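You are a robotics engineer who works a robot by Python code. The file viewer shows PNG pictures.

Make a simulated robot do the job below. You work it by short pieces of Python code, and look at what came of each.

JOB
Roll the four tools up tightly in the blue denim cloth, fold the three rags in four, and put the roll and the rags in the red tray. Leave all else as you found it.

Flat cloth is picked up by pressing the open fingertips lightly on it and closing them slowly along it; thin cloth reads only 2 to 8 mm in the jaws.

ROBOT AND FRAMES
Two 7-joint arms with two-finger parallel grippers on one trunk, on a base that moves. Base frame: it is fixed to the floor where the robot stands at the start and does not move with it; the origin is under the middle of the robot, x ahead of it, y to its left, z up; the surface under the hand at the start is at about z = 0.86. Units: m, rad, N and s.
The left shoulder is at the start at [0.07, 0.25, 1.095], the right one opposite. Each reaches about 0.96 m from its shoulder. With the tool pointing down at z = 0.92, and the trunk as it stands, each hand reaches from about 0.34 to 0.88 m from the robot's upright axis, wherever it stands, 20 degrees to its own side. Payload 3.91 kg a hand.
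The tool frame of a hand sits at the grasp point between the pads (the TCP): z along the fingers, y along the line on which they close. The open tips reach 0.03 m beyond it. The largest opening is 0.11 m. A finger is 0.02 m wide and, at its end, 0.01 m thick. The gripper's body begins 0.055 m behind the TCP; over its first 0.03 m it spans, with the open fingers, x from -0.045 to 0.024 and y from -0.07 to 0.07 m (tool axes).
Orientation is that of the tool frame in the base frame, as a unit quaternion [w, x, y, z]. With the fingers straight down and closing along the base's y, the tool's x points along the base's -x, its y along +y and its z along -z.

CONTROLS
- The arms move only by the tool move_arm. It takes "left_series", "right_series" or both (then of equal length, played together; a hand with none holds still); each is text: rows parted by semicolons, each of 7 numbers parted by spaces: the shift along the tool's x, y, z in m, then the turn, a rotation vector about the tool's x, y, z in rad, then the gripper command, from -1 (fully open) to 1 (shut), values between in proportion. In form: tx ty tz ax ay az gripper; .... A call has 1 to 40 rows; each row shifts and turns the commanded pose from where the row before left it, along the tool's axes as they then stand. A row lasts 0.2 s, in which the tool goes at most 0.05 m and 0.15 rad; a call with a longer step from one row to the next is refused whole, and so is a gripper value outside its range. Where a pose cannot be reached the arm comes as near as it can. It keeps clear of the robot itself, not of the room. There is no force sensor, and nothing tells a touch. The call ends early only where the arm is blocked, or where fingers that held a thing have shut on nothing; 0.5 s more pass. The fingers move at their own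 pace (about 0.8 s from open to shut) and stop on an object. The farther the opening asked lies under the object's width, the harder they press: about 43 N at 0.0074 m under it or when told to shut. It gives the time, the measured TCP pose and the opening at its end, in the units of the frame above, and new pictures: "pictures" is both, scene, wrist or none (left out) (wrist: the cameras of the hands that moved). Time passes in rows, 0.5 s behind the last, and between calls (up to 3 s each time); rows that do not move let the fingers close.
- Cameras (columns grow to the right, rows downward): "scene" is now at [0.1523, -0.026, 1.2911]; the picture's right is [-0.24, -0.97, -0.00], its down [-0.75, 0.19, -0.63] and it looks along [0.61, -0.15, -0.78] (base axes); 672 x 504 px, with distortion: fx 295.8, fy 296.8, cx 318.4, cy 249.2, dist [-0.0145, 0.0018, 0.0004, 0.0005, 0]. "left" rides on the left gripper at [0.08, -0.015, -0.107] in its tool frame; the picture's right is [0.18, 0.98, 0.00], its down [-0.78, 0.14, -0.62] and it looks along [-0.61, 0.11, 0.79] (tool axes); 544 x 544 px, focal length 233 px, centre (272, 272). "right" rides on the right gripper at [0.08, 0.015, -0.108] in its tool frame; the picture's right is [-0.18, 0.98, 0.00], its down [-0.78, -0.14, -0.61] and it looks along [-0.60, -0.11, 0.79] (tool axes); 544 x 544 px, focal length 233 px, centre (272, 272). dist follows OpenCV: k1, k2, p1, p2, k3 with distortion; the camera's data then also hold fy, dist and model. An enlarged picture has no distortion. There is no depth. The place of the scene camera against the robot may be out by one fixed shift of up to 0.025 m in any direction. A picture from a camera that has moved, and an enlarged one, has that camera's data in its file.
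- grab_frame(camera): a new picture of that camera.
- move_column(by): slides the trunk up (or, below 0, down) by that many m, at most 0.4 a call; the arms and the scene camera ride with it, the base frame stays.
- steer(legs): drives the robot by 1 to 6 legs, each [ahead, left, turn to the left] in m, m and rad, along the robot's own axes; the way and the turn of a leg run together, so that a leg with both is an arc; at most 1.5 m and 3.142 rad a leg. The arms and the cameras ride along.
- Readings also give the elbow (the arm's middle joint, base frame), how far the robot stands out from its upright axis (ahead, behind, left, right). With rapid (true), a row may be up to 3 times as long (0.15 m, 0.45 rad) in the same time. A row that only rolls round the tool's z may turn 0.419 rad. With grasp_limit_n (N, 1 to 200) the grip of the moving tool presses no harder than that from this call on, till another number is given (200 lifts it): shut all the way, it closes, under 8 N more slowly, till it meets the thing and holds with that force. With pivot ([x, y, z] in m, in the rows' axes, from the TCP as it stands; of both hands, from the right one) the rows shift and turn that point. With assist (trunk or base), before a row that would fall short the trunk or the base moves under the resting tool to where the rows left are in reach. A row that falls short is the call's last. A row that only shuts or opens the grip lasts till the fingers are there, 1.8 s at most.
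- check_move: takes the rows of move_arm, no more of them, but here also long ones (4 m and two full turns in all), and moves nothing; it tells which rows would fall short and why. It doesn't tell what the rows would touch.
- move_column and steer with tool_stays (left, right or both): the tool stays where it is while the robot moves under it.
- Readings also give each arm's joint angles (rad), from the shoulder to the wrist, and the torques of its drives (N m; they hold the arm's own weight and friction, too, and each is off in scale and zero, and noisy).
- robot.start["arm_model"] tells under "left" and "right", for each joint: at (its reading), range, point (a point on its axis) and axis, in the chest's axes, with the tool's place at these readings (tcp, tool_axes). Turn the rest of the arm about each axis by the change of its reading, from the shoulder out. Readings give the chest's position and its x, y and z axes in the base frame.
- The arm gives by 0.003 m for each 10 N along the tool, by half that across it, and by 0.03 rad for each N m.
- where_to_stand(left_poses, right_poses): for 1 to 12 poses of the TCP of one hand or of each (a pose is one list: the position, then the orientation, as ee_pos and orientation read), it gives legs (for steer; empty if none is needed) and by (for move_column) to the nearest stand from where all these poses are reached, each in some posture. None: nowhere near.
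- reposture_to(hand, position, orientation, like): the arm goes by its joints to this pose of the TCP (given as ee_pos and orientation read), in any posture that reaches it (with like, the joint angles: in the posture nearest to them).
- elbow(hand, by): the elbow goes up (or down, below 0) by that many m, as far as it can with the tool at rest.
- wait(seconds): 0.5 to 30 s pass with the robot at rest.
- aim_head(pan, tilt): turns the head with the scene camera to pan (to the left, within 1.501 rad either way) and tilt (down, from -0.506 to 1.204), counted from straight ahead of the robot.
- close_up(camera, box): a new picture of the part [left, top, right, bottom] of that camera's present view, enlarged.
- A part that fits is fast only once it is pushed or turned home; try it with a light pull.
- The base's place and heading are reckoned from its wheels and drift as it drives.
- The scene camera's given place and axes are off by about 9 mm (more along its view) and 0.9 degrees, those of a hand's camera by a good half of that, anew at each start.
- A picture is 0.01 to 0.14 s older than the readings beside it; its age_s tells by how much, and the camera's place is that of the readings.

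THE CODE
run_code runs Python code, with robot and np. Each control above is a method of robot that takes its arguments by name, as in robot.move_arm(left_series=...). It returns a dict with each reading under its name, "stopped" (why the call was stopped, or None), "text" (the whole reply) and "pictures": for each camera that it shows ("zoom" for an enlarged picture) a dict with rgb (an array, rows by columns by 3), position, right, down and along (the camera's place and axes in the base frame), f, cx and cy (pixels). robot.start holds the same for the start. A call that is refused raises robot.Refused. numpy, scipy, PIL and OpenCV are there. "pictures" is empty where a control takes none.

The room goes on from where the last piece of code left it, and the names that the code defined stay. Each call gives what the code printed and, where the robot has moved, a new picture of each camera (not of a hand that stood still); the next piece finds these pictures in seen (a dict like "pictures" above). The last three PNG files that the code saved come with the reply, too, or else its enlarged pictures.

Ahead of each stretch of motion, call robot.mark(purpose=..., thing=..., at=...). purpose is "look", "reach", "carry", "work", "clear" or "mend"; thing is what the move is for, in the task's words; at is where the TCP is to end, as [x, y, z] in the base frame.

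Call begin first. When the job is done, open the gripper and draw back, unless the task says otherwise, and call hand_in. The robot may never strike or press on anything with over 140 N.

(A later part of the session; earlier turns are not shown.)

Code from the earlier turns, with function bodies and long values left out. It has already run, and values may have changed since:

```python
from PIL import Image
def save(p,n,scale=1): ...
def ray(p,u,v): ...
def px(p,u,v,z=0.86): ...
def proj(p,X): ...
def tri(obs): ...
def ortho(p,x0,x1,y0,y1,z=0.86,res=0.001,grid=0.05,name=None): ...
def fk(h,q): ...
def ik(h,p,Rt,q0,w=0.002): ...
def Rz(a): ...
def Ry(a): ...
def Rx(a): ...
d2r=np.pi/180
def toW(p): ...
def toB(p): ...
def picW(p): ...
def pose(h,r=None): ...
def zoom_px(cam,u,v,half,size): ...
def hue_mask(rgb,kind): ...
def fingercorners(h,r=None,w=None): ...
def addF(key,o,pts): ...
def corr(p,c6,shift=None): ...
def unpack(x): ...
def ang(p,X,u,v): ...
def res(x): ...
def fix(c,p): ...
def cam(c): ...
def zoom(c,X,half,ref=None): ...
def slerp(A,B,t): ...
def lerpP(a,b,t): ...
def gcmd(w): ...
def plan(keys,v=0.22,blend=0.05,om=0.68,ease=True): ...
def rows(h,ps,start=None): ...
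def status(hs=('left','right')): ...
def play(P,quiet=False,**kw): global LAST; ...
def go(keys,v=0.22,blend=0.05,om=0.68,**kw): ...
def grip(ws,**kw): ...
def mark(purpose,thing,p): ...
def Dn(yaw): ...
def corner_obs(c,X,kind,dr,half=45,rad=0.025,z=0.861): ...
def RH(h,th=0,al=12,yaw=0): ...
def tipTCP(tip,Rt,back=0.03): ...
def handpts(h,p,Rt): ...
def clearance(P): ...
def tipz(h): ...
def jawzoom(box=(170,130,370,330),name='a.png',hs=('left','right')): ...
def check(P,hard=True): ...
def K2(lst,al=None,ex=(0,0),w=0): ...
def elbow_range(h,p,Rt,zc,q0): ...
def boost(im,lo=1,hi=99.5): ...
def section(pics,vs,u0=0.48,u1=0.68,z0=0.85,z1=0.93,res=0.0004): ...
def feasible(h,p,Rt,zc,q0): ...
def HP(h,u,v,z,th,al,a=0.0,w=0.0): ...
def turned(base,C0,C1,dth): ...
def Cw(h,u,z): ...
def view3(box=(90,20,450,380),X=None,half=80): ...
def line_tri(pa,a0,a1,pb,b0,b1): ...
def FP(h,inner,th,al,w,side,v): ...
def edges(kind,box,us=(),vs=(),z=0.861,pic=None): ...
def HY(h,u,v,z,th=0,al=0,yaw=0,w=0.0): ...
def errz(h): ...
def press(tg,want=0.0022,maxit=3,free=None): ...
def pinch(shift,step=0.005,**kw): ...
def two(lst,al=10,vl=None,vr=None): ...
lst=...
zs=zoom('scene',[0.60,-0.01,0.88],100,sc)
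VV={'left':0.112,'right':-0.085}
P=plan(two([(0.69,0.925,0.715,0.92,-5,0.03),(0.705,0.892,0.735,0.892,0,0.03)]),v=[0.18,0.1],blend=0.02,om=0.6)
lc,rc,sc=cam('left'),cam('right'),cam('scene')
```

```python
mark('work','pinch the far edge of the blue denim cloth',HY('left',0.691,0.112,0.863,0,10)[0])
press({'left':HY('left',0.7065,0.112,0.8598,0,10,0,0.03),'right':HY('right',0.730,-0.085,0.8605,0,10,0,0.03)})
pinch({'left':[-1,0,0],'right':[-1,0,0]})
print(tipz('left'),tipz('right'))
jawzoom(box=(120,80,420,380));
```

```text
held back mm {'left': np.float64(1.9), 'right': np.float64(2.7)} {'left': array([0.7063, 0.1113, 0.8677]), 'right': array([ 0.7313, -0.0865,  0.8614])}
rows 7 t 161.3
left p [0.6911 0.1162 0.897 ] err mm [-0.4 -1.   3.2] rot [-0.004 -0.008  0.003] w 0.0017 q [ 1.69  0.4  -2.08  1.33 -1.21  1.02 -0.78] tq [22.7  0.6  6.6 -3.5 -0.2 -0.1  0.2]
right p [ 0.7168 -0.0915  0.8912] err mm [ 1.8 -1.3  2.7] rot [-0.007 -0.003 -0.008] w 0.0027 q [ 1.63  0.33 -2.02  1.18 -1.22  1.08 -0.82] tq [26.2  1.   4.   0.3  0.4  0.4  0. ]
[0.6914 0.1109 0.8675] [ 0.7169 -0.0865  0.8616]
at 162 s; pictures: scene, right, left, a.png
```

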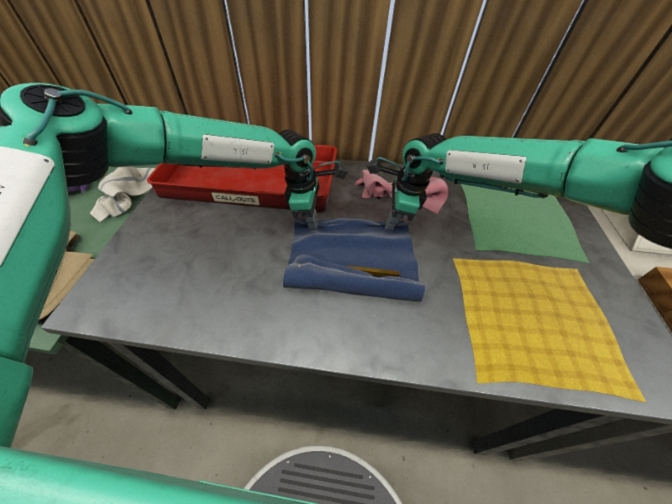

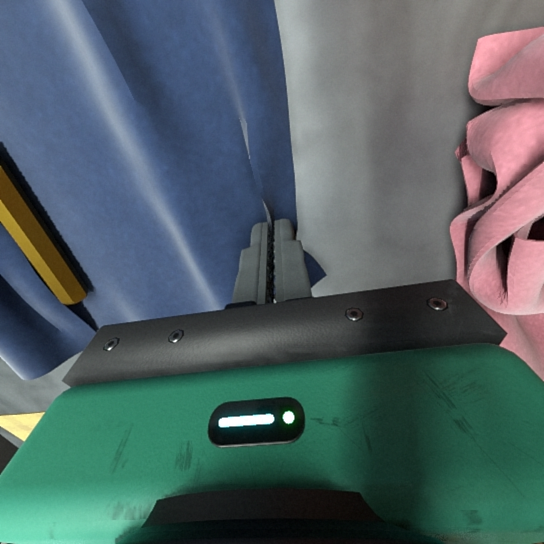

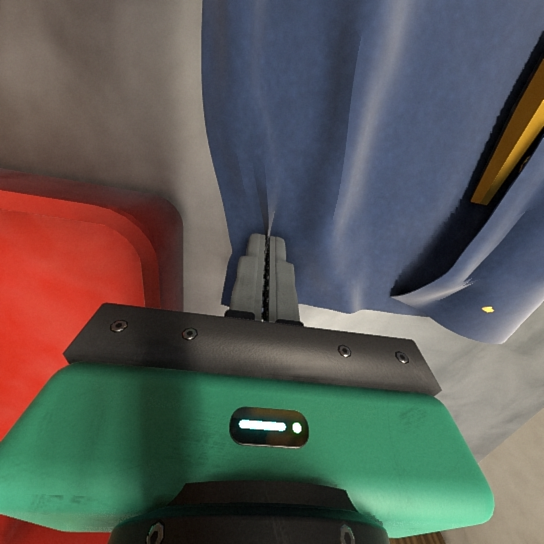

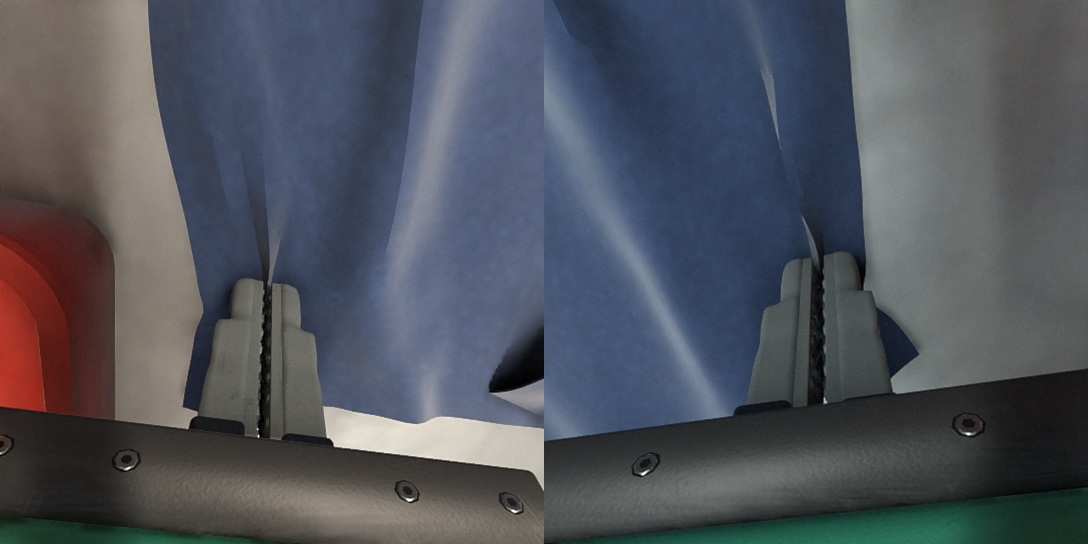

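```python
def arcpt(r,a): return (0.572+r*np.cos(a*d2r),0.865+r*np.sin(a*d2r))
keys={'left':[],'right':[]}
for a,rl,rr_,th in((15,0.122,0.146,3),(40,0.124,0.146,8),(65,0.128,0.148,13),(90,0.135,0.154,18),(120,0.148,0.166,24),(148,0.160,0.178,28)):
    t=min(1,a/100)
    keys['left'].append(HY('left',arcpt(rl,a)[0],0.112+(0.099-0.112)*t,arcpt(rl,a)[1],th,10))
    keys['right'].append(HY('right',arcpt(rr_,a)[0],-0.085+(-0.097+0.085)*t,arcpt(rr_,a)[1],th,10))
VV={'left':0.099,'right':-0.097}
P=plan(keys,v=[0.1,0.12,0.12,0.12,0.1,0.08],blend=0.03,om=0.45);print(clearance(P));check(P)
mark('work','wrap the far part of the denim tightly over the bundle',P['left'][-1][0])
play(P);print(tipz('left'),tipz('right'))
view3(box=(60,20,480,440),X=[0.53,-0.01,0.88],half=90);
```

```text
0.041
check: right hand would fall short: row 21 (row 21: joint 4 at its end (1 is at the shoulder); short by 0.004 m and 0.0 rad; the last pose is in reach with the trunk moved by 0.05 m; with assist the robot looks for a place from which the rows are in reach)
Traceback (most recent call last):
  File "code63", line 8, in <module>
    P=plan(keys,v=[0.1,0.12,0.12,0.12,0.1,0.08],blend=0.03,om=0.45);print(clearance(P));check(P)
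                                                                                        ~~~~~^^^
  File "code26", line 6, in check
    if hard: raise RuntimeError('not in reach')
             ^^^^^^^^^^^^^^^^^^^^^^^^^^^^^^^^^^
RuntimeError: not in reach
at 162 s; pictures: scene
```

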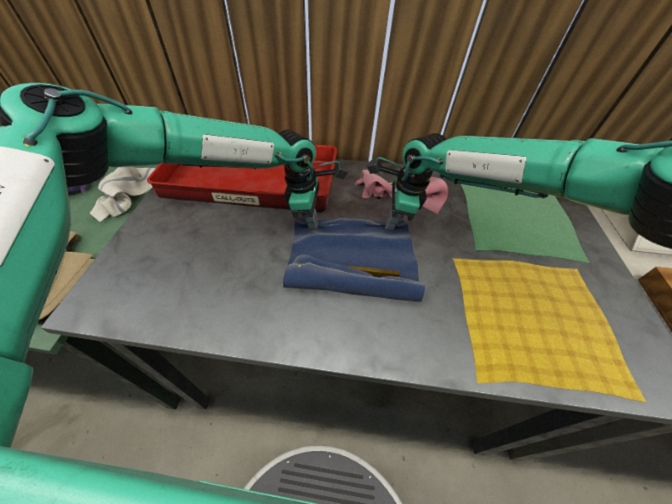

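```python
keys={'left':[],'right':[]}
for a,rl,rr_,th in((15,0.122,0.146,3),(40,0.124,0.146,8),(65,0.128,0.148,13),(90,0.135,0.154,18),(120,0.148,0.166,20),(148,0.160,0.178,18)):
    t=min(1,a/100)
    keys['left'].append(HY('left',arcpt(rl,a)[0],0.112+(0.099-0.112)*t,arcpt(rl,a)[1],th,10))
    keys['right'].append(HY('right',arcpt(rr_,a)[0],-0.085+(-0.097+0.085)*t,arcpt(rr_,a)[1],th,10))
P=plan(keys,v=[0.1,0.12,0.12,0.12,0.1,0.08],blend=0.03,om=0.45);print(clearance(P));check(P)
mark('work','wrap the far part of the denim tightly over the bundle',P['left'][-1][0])
play(P);print(tipz('left'),tipz('right'))
view3(box=(0,0,544,544),X=[0.53,-0.01,0.88],half=90);
```

```text
0.041
rows 21 t 166.9
left p [0.4262 0.1038 0.9828] err mm [-1.  -0.4  0.4] rot [-0.006 -0.007  0.004] w 0.0017 q [ 2.07  0.57 -2.21  2.4  -1.96  0.94  0.33] tq [15.8 -0.7  6.2 -2.9 -0.5 -0.5  0.2]
right p [ 0.4118 -0.1015  0.9851] err mm [-0.2  0.7 -0.8] rot [-0.009 -0.005 -0.006] w 0.0017 q [ 2.03  0.6  -2.15  2.44 -1.96  1.01  0.34] tq [18.4 -1.8  4.8  0.3  0.1  0.3 -0.1]
[0.4355 0.0984 0.9548] [ 0.4211 -0.0966  0.957 ]
at 167 s; pictures: scene, right, left, b.png, a.png
```

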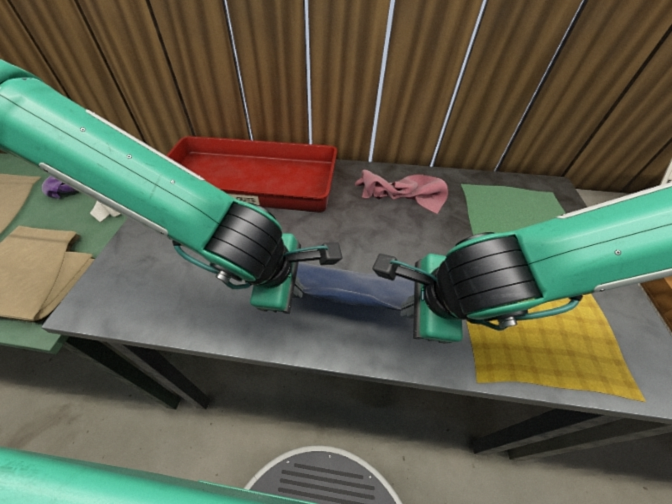

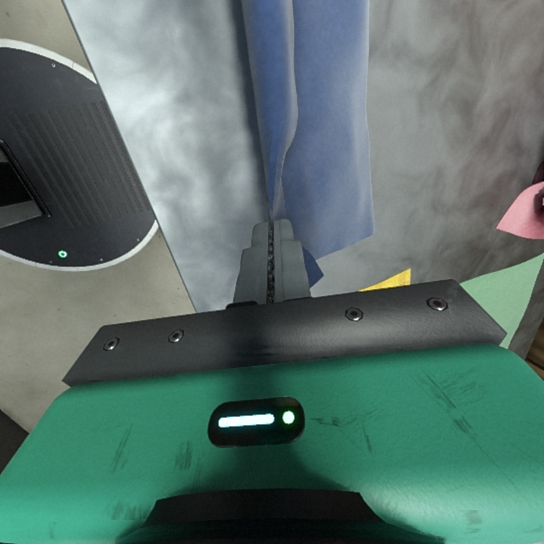

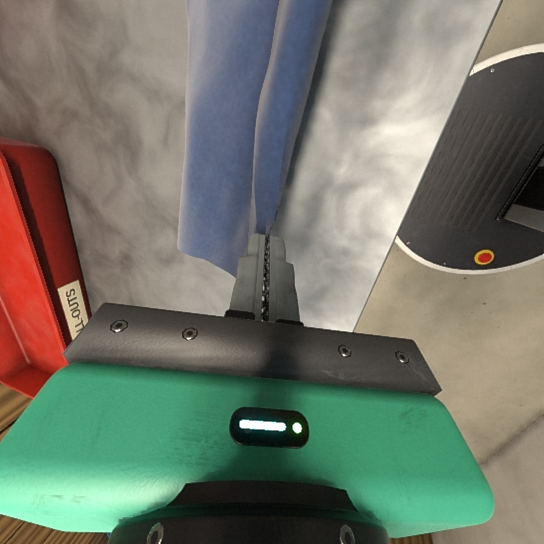

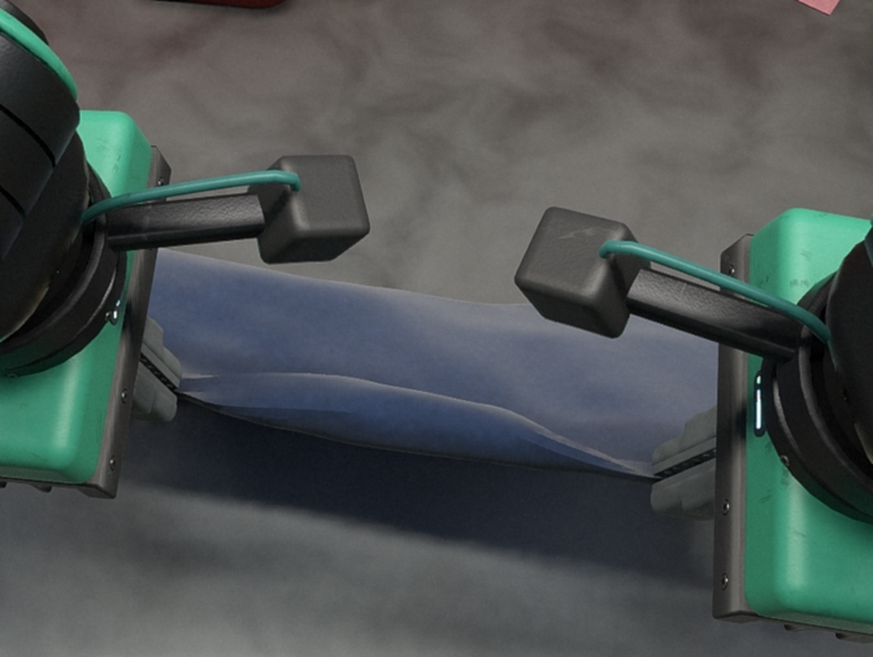

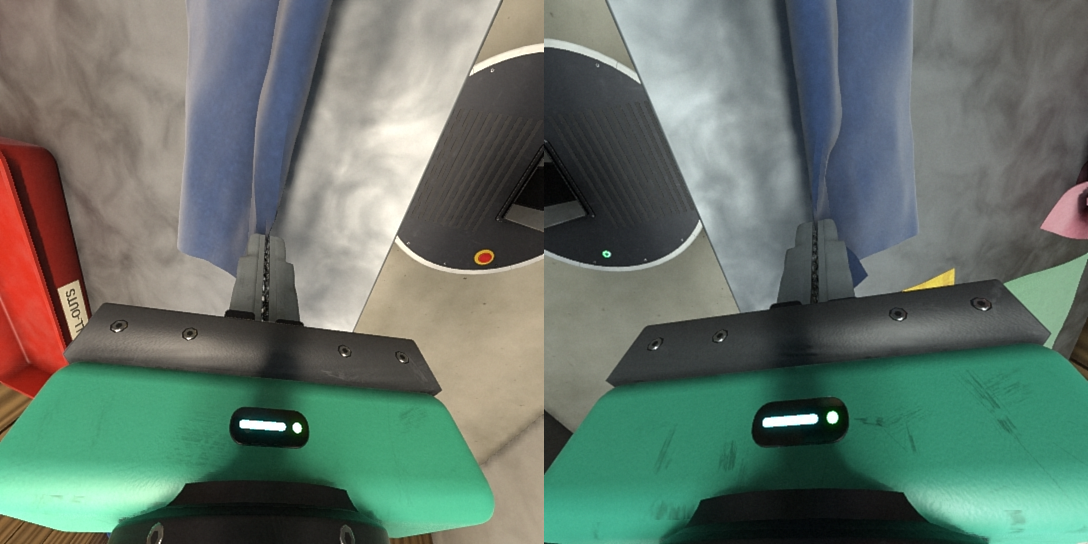

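```python
lc,rc,sc=cam('left'),cam('right'),cam('scene');zs=zoom('scene',[0.53,-0.01,0.88],90,sc)
def tangent(p,v,side=1,ur=(0.40,0.70),z=0.861,kind='blue'):
    """where the silhouette's ray meets the table, and its slope du/dz"""
    us=np.arange(*ur,0.0005);uv=proj(p,np.stack([us,np.full_like(us,v),np.full_like(us,z)],1))
    m=hue_mask(p['rgb'],kind);H,W=m.shape
    ok=(uv[:,0]>=0)&(uv[:,0]<W-1)&(uv[:,1]>=0)&(uv[:,1]<H-1)
    on=np.zeros(len(us),bool);on[ok]=m[uv[ok,1].round().astype(int),uv[ok,0].round().astype(int)]>0
    if not on.any(): return None
    u=us[on].max() if side>0 else us[on].min();o=p['position']
    return round(u,4),round((o[0]-u)/(o[2]-z),3)
for v in(0.13,0.08,0.04,0.0): print('L',v,tangent(lc,v,ur=(0.45,0.62)),'S',tangent(zs,v,ur=(0.45,0.62)))
for v in(-0.02,-0.06,-0.1,-0.14): print('R',v,tangent(rc,v,ur=(0.45,0.62)),'S',tangent(zs,v,ur=(0.45,0.62)))
Image.fromarray(np.hstack([boost(ortho(lc,0.36,0.62,-0.04,0.20,z=0.868,res=0.0004,grid=0.02)),boost(ortho(rc,0.36,0.62,-0.2,0.04,z=0.864,res=0.0004,grid=0.02))])).save('a.png')
```

```text
L 0.13 (np.float64(0.54), np.float64(-0.589)) S None
L 0.08 (np.float64(0.551), np.float64(-0.635)) S (np.float64(0.5595), np.float64(-0.739))
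L 0.04 (np.float64(0.5455), np.float64(-0.612)) S (np.float64(0.557), np.float64(-0.735))
L 0.0 (np.float64(0.521), np.float64(-0.51)) S (np.float64(0.5305), np.float64(-0.687))
R -0.02 (np.float64(0.527), np.float64(-0.582)) S (np.float64(0.524), np.float64(-0.675))
R -0.06 (np.float64(0.5395), np.float64(-0.635)) S (np.float64(0.4935), np.float64(-0.619))
R -0.1 (np.float64(0.521), np.float64(-0.557)) S None
R -0.14 (np.float64(0.497), np.float64(-0.456)) S None
at 167 s; pictures: a.png
```

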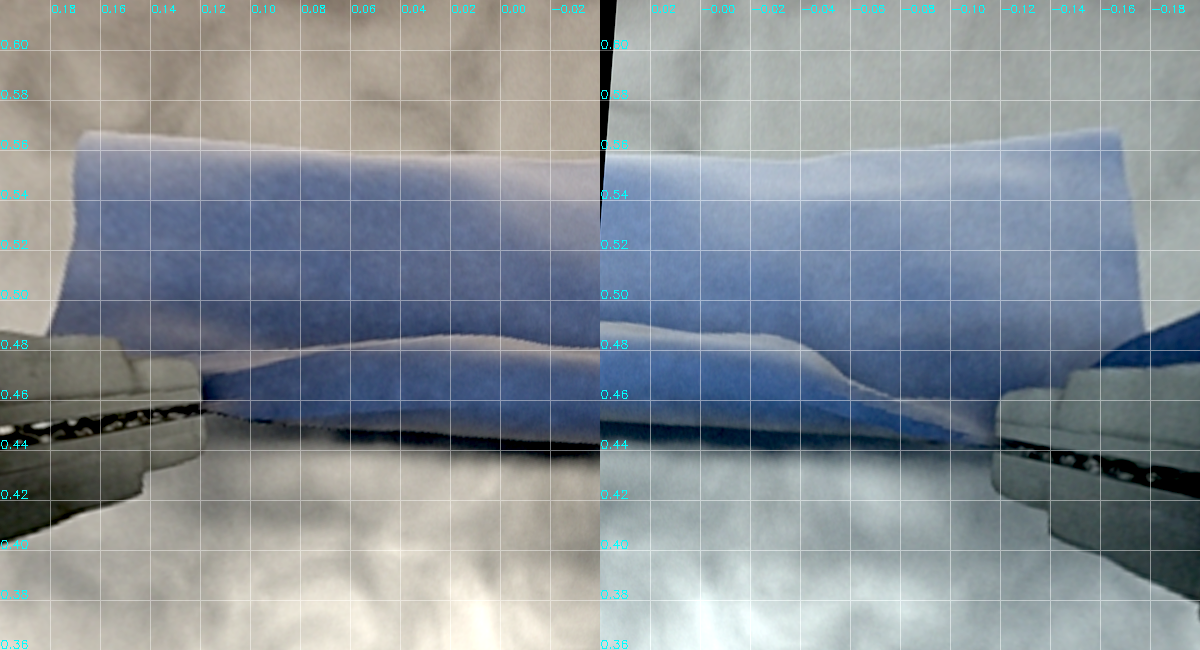

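```python
P=plan(two([(0.423,0.925,0.407,0.928,17,0),(0.419,0.895,0.403,0.895,16,0),(0.428,0.869,0.412,0.869,16,0)]),v=0.07,blend=0.015);check(P);play(P)
Zs=jawzoom(box=(0,0,544,400),name='c.png')
mark('clear','end of the denim',HY('left',0.45,0.105,0.93,10,10)[0])
P=plan(two([(0.425,0.873,0.409,0.873,16,0.02),(0.420,0.884,0.404,0.884,16,0.034),(0.435,0.935,0.425,0.935,12,0.05)]),v=[0.03,0.05,0.12],blend=[0,0.01]);check(P);play(P)
lc,rc,sc=cam('left'),cam('right'),cam('scene');zs=zoom('scene',[0.49,-0.01,0.88],100,sc);save(zs,'b.png',1.4)
Image.fromarray(np.hstack([boost(ortho(lc,0.34,0.60,-0.04,0.20,z=0.865,res=0.0004,grid=0.02)),boost(ortho(rc,0.34,0.60,-0.2,0.04,z=0.861,res=0.0004,grid=0.02))])).save('a.png')
```

```text
rows 8 t 169.2
left p [0.4191 0.103  0.9023] err mm [-0.8 -1.2  0.4] rot [-0.006 -0.003  0.002] w 0.0017 q [ 1.82  0.56 -2.23  2.36 -2.18  0.97  0.39] tq [17.8 -0.1  6.8 -0.1 -0.5 -0.2  0.2]
right p [ 0.4047 -0.1032  0.8944] err mm [ 0.9 -1.  -1.5] rot [-0.007 -0.    -0.003] w 0.0017 q [ 1.79  0.58 -2.23  2.39 -2.22  1.01  0.42] tq [19.6  0.2  4.8  3.1  0.1  0.4  0. ]
rows 8 t 171.3
left p [0.4278 0.103  0.9693] err mm [-1.1 -1.2  0.9] rot [-0.009 -0.006  0.004] w 0.0505 q [ 1.99  0.6  -2.16  2.35 -1.84  0.94  0.2 ] tq [16.7 -2.   6.9 -2.4 -0.6 -0.4  0.3]
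right p [ 0.4194 -0.1024  0.9618] err mm [ 0.5 -0.2 -0.6] rot [-0.006 -0.004 -0.004] w 0.0496 q [ 1.97  0.61 -2.16  2.37 -1.87  0.96  0.22] tq [19.2 -0.9  5.1  0.7  0.2  0.2 -0. ]
at 171 s; pictures: scene, right, left, c.png, b.png, a.png
```

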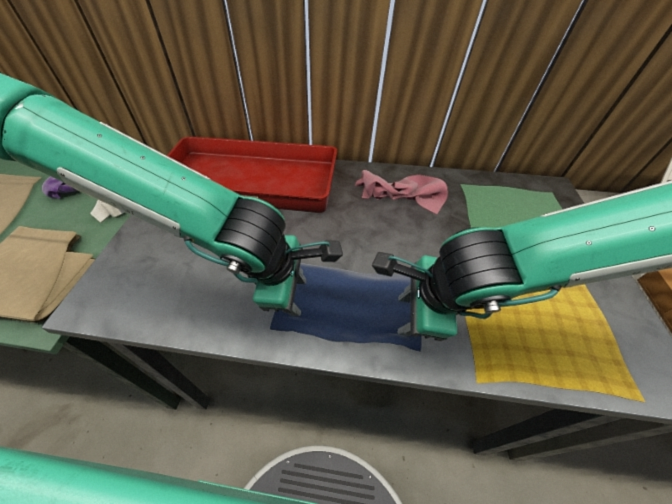

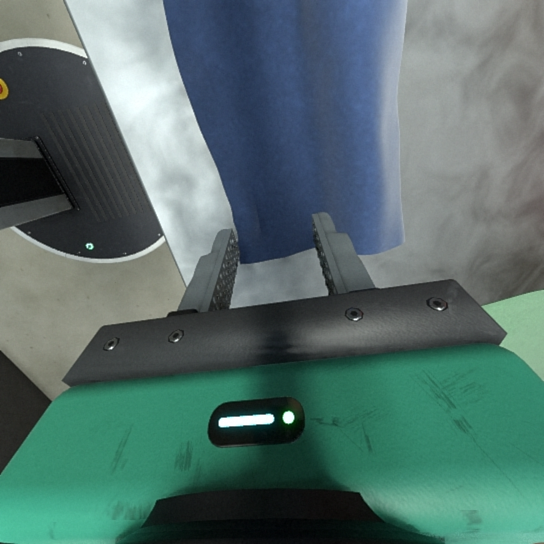

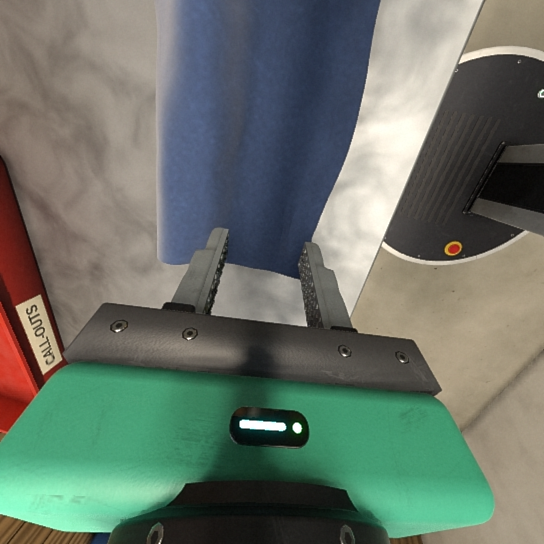

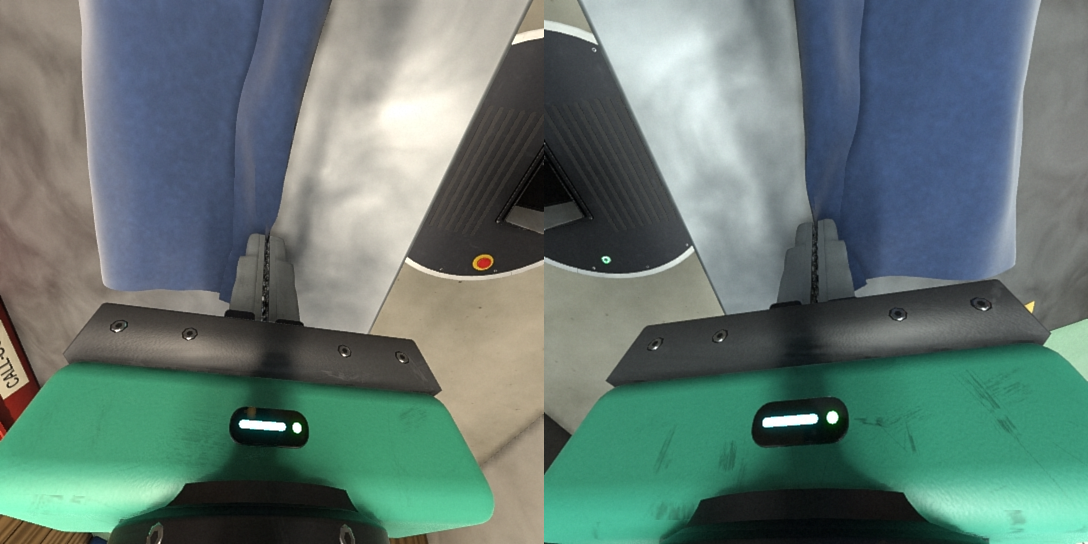

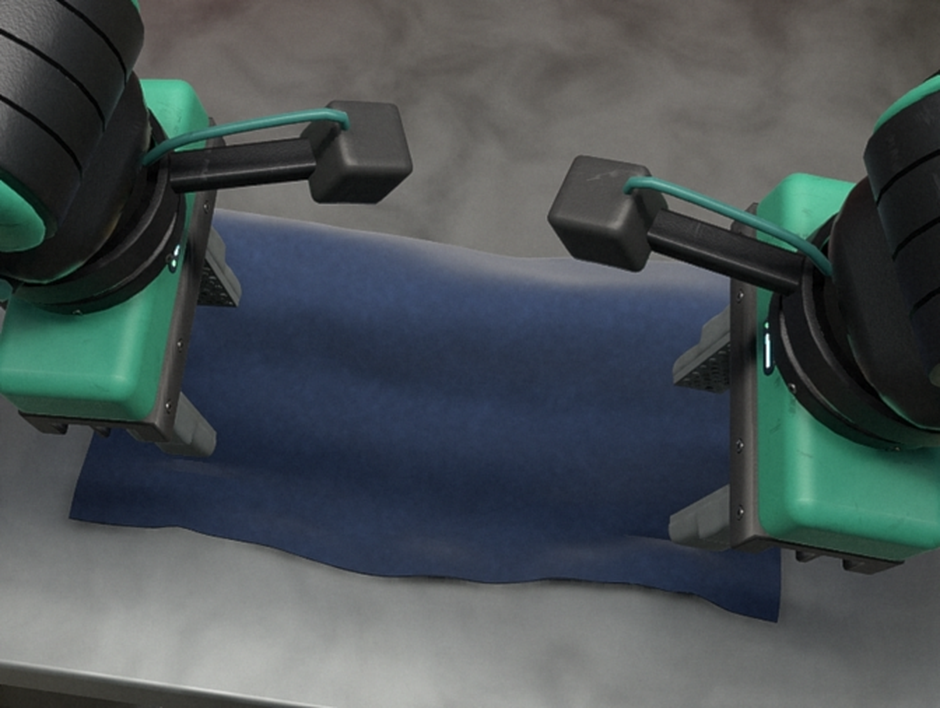

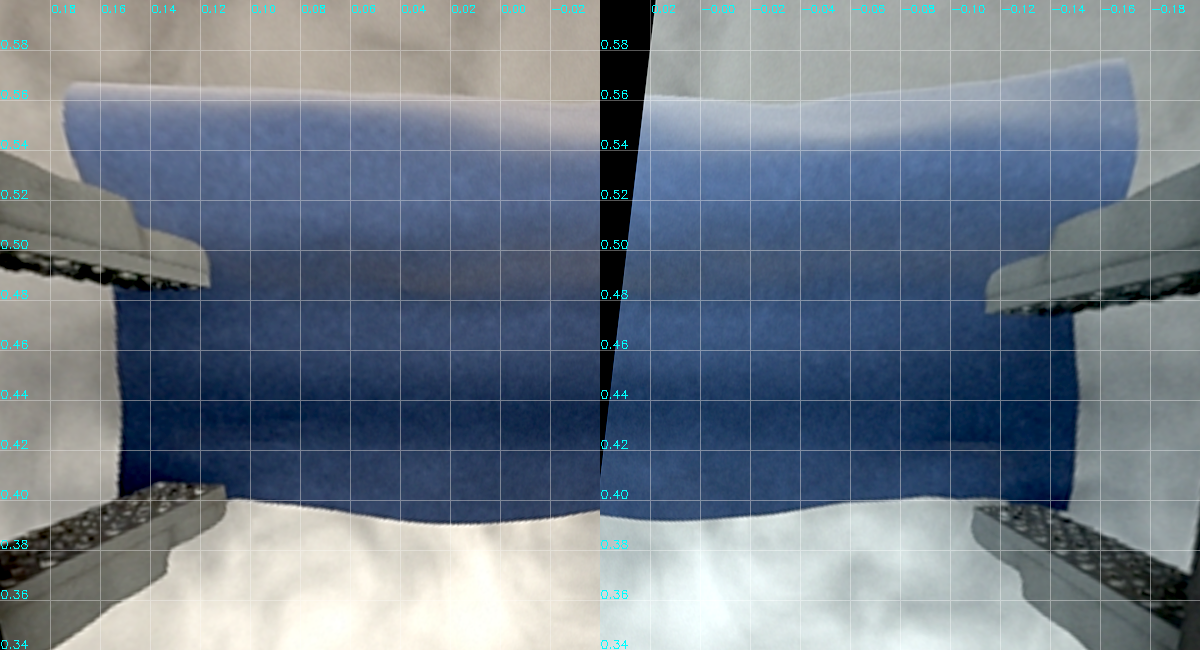

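```python
VV={'left':0.101,'right':-0.121}
mark('reach','ends of the roll',HY('left',0.527,0.101,0.8635,0,4)[0])
P=plan(two([(0.522,0.935,0.516,0.935,2,0.086),(0.524,0.895,0.519,0.895,0,0.086),(0.524,0.8635,0.519,0.8635,0,0.086)],al=4),v=[0.15,0.1,0.06],blend=[0.02,0]);print(clearance(P));check(P);play(P)
jawzoom(box=(100,90,440,370),name='a.png')
mark('work','grip the ends of the roll',HY('left',0.527,0.101,0.8635,0,4)[0])
P=two([(0.525,0.8635,0.517,0.8635,0,0.07),(0.526,0.8635,0.514,0.8635,0,0.055),(0.527,0.8635,0.512,0.8635,0,0.04),(0.527,0.8635,0.512,0.8635,0,0.0)],al=4)
play(P,grasp_limit_n=35)
jawzoom(box=(100,90,440,370),name='b.png');
```

```text
0.035
rows 9 t 173.6
left p [0.5236 0.1025 0.8985] err mm [-0.4 -0.6  0.6] rot [-0.001 -0.003  0.005] w 0.0853 q [ 1.83  0.48 -2.18  1.91 -1.49  0.97 -0.23] tq [21.8 -0.5  8.3 -2.1 -0.4 -0.3  0.2]
right p [ 0.5197 -0.1241  0.8916] err mm [ 0.7 -1.  -0.3] rot [-0.006 -0.003 -0.006] w 0.0846 q [ 1.83  0.54 -2.21  1.94 -1.52  0.96 -0.26] tq [22.8 -1.   5.5  0.4  0.2  0.2  0. ]
rows 4 t 176.1
left p [0.5269 0.1019 0.9008] err mm [-0.1 -1.2  2.9] rot [-0.011 -0.014  0.008] w 0.0315 q [ 1.83  0.48 -2.18  1.9  -1.49  0.96 -0.23] tq [19.  -0.6  5.8 -1.2 -0.   0.1  0. ]
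right p [ 0.5127 -0.1245  0.8918] err mm [ 0.7 -1.4 -0.1] rot [-0.003  0.002  0.004] w 0.034 q [ 1.83  0.55 -2.21  1.96 -1.52  0.96 -0.25] tq [22.7  0.3  5.  -0.2  0.2  0.4  0.2]
at 176 s; pictures: scene, right, left, a.png, b.png
```

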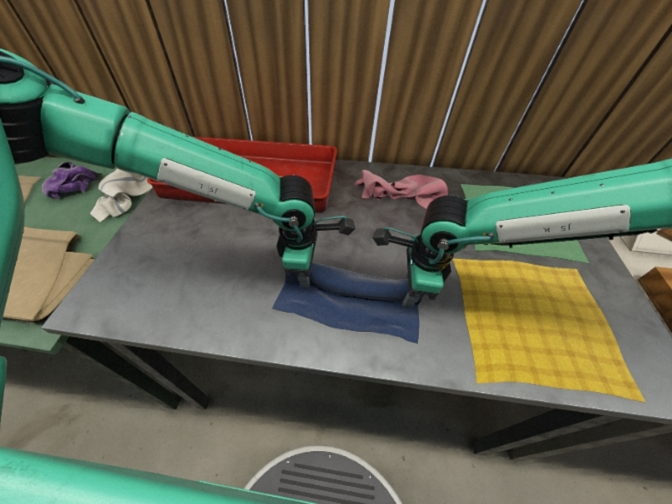

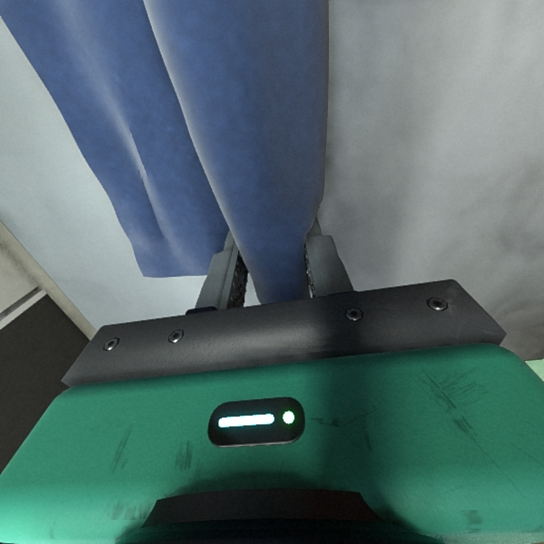

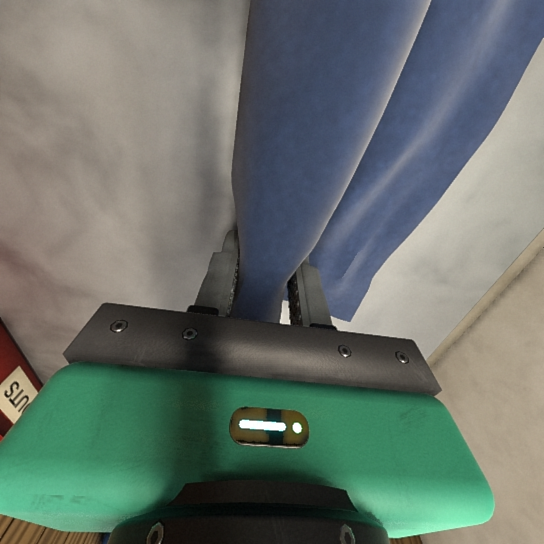

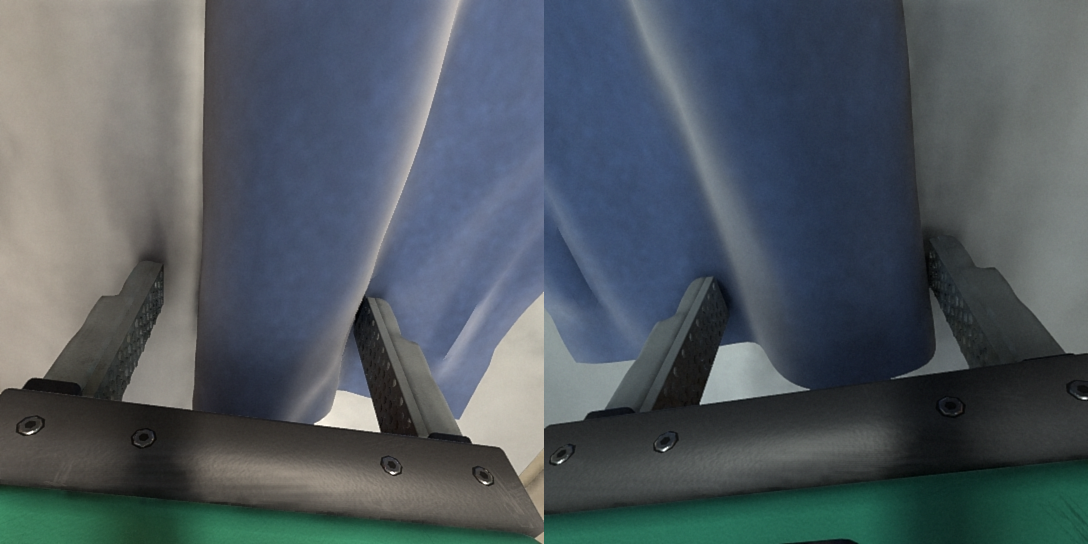

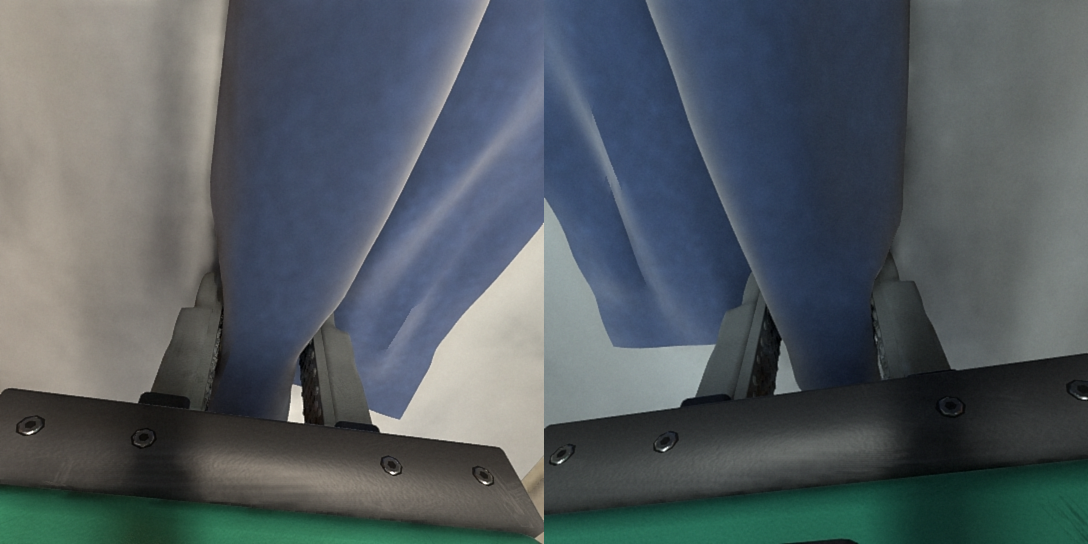

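```python
sc=cam('scene');z0=zoom('scene',[0.50,-0.01,0.88],90,sc)
mark('work','roll the last of the denim round the tools',HY('left',0.527,0.101,0.93,-20,4)[0])
P=plan(two([(0.529,0.890,0.514,0.890,0,0)],al=4),v=0.05);play(P)
sc=cam('scene');z1=zoom('scene',[0.50,-0.01,0.88],90,sc)
Image.fromarray(np.hstack([boost(z0['rgb'],1,97),boost(z1['rgb'],1,97)])).save('b.png')
jawzoom(box=(60,0,460,400),name='a.png');
```

```text
rows 4 t 177.5
left p [0.5289 0.1027 0.9244] err mm [-0.1 -0.4 -0. ] rot [-0.004 -0.003  0.005] w 0.0321 q [ 1.87  0.49 -2.16  1.91 -1.44  1.   -0.26] tq [21.9 -0.2  9.3 -1.4  0.2 -0.4  0.1]
right p [ 0.5146 -0.1241  0.9173] err mm [ 0.6 -1.  -1.1] rot [-0.007  0.001  0.004] w 0.034 q [ 1.87  0.56 -2.18  1.97 -1.48  1.01 -0.27] tq [26.4 -0.5  8.  -1.3  0.1 -0.3  0.4]
at 178 s; pictures: scene, right, left, b.png, a.png
```

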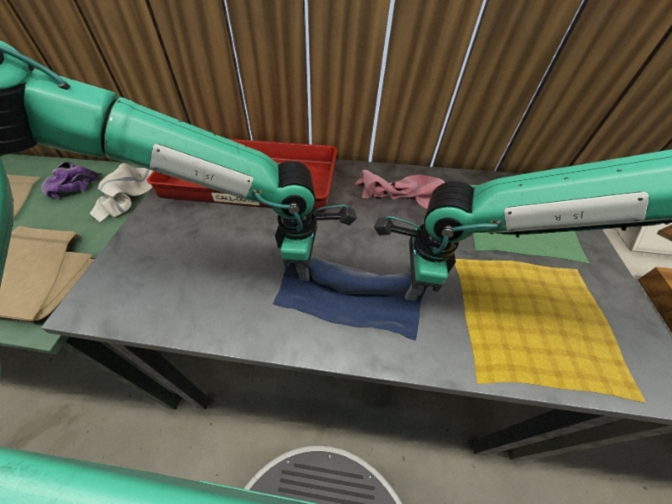

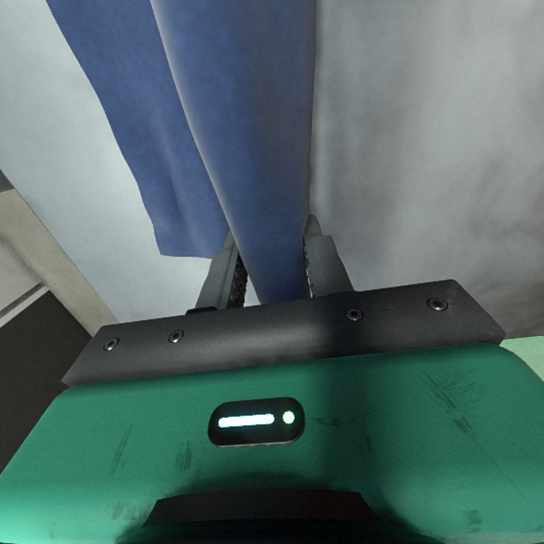

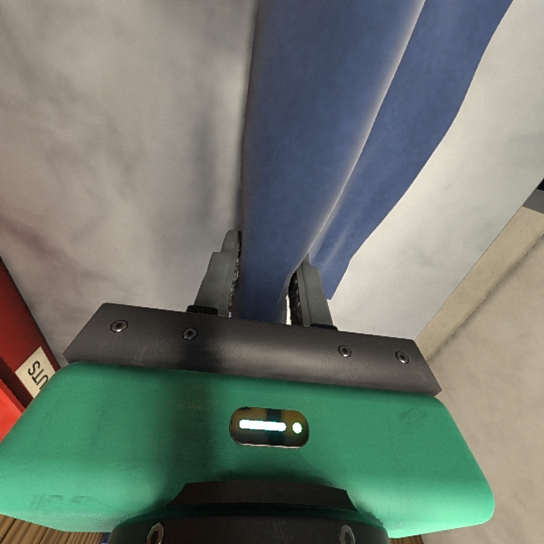

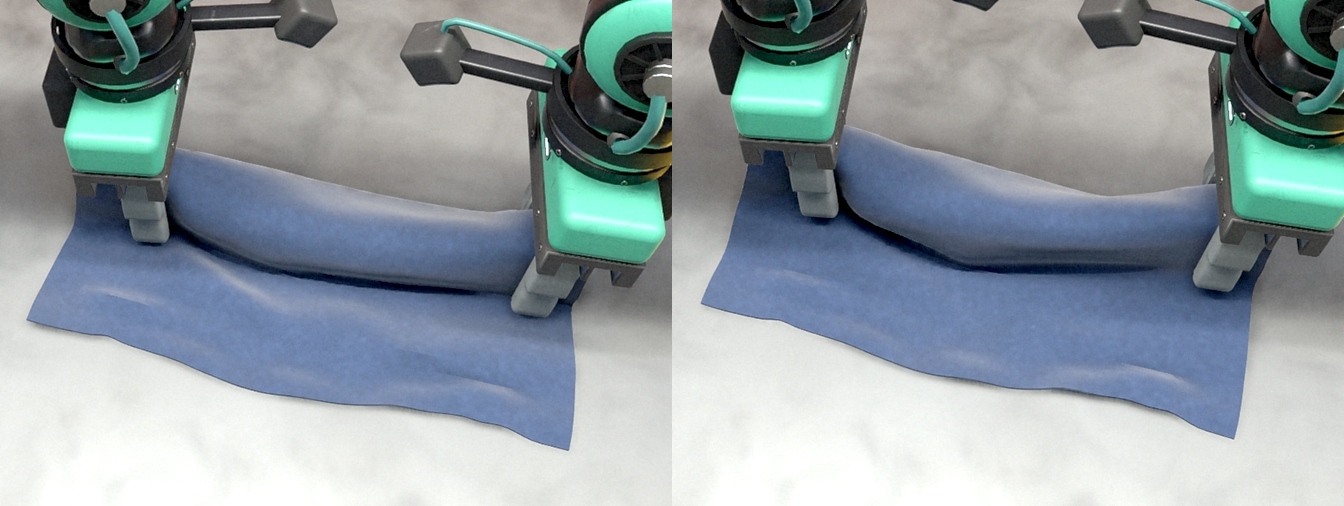

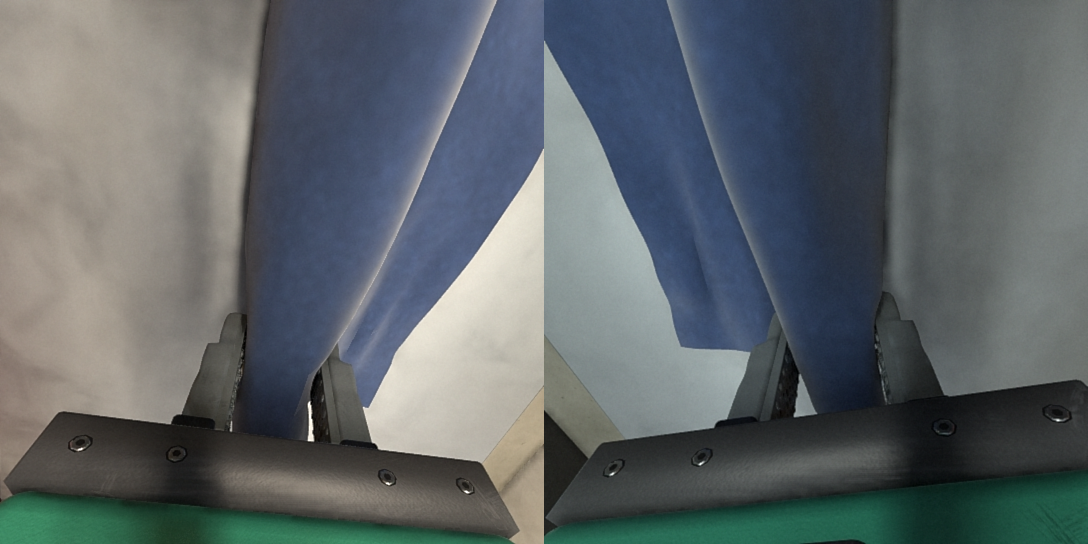

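```python
mark('work','roll the last of the denim round the tools',HY('left',0.529,0.104,0.92,0,12)[0])
keys={'left':[HY('left',0.527,0.1025,0.915,0,12)],'right':[HY('right',0.514,-0.1225,0.915,0,12)]}
P=plan(keys,v=0.04);play(P)
sc=cam('scene');z1=zoom('scene',[0.50,-0.01,0.89],90,sc)
Image.fromarray(boost(z1['rgb'],1,97)).resize((1008,759)).save('b.png')
jawzoom(box=(60,0,460,400),name='a.png');
```

```text
rows 5 t 179.1
left p [0.5273 0.1064 0.9487] err mm [ 0.3 -2.3 -0.1] rot [-0.    -0.007  0.01 ] w 0.0321 q [ 1.87  0.59 -2.11  1.95 -1.4   0.94 -0.32] tq [20.8  0.6  8.6 -2.1  0.1  0.   0. ]
right p [ 0.5147 -0.1291  0.9422] err mm [ 0.7 -0.3 -0.6] rot [-0.006  0.002  0.01 ] w 0.0338 q [ 1.87  0.67 -2.12  2.   -1.42  0.96 -0.37] tq [24.7  1.1  7.7 -1.9  0.1  0.3  0.4]
at 180 s; pictures: scene, right, left, b.png, a.png
```

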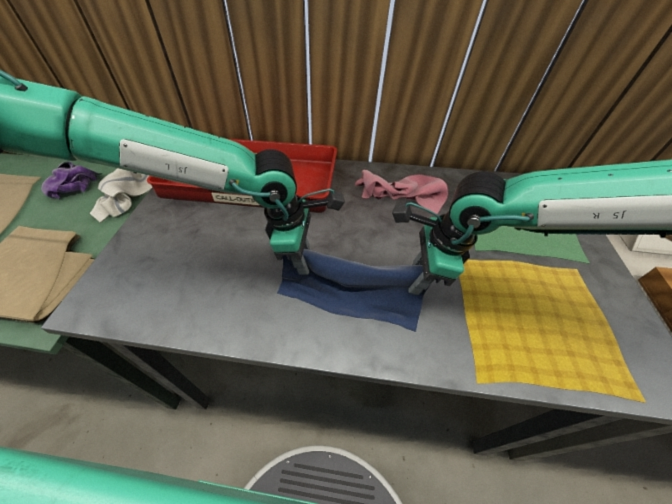

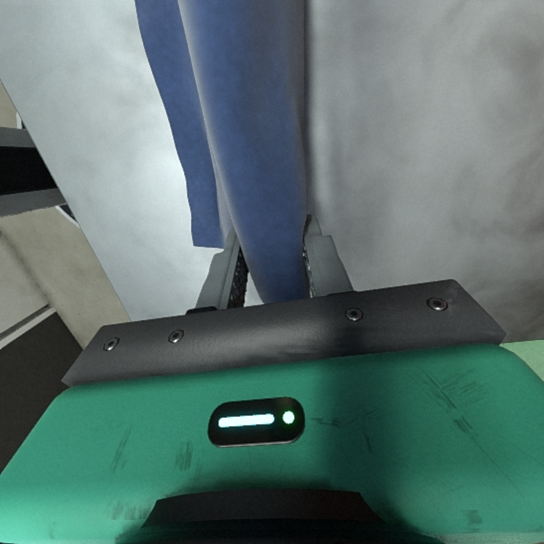

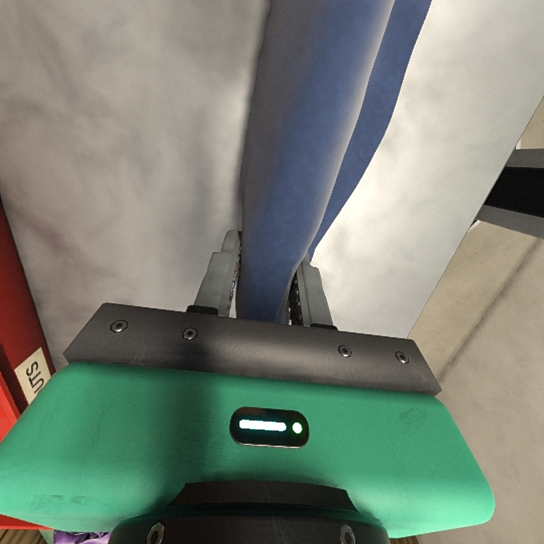

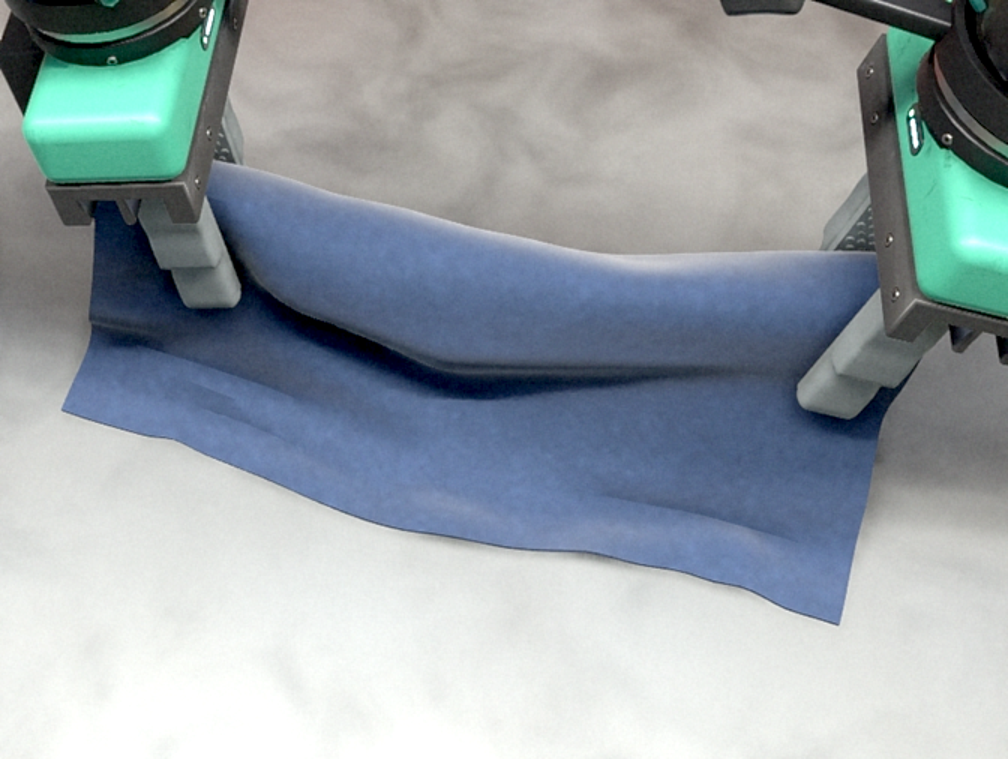

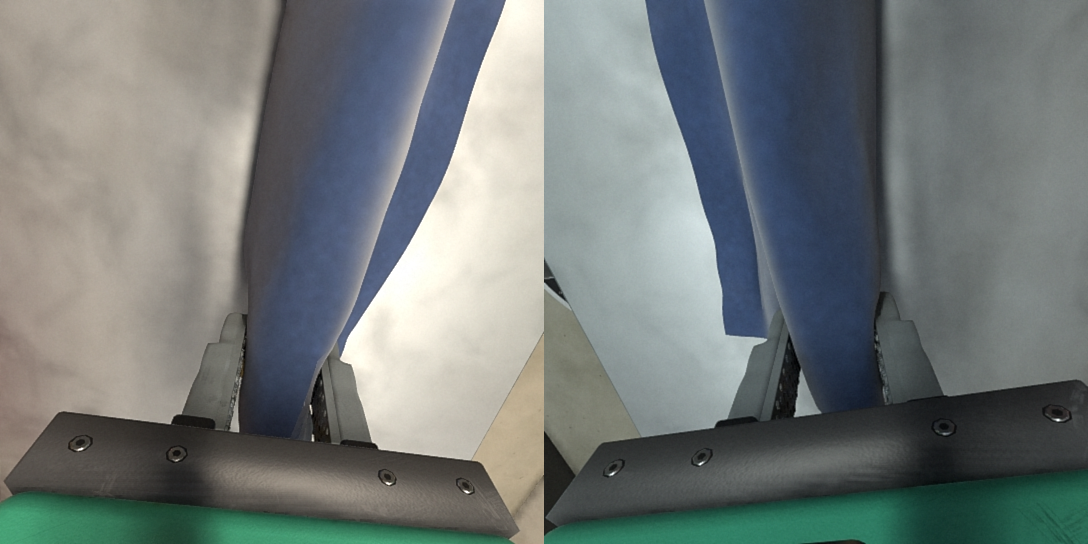

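```python
lc,rc=cam('left'),cam('right')
o=[]
for v,p in((0.06,lc),(0.015,lc),(-0.03,rc),(-0.08,rc)):
    a,b=section([p,z1],[v,v],u0=0.44,u1=0.60,z0=0.85,z1=0.97)
    o.append(np.vstack([a,b]))
Image.fromarray(np.hstack(o)).save('a.png')
```

```text
at 180 s; pictures: a.png
```

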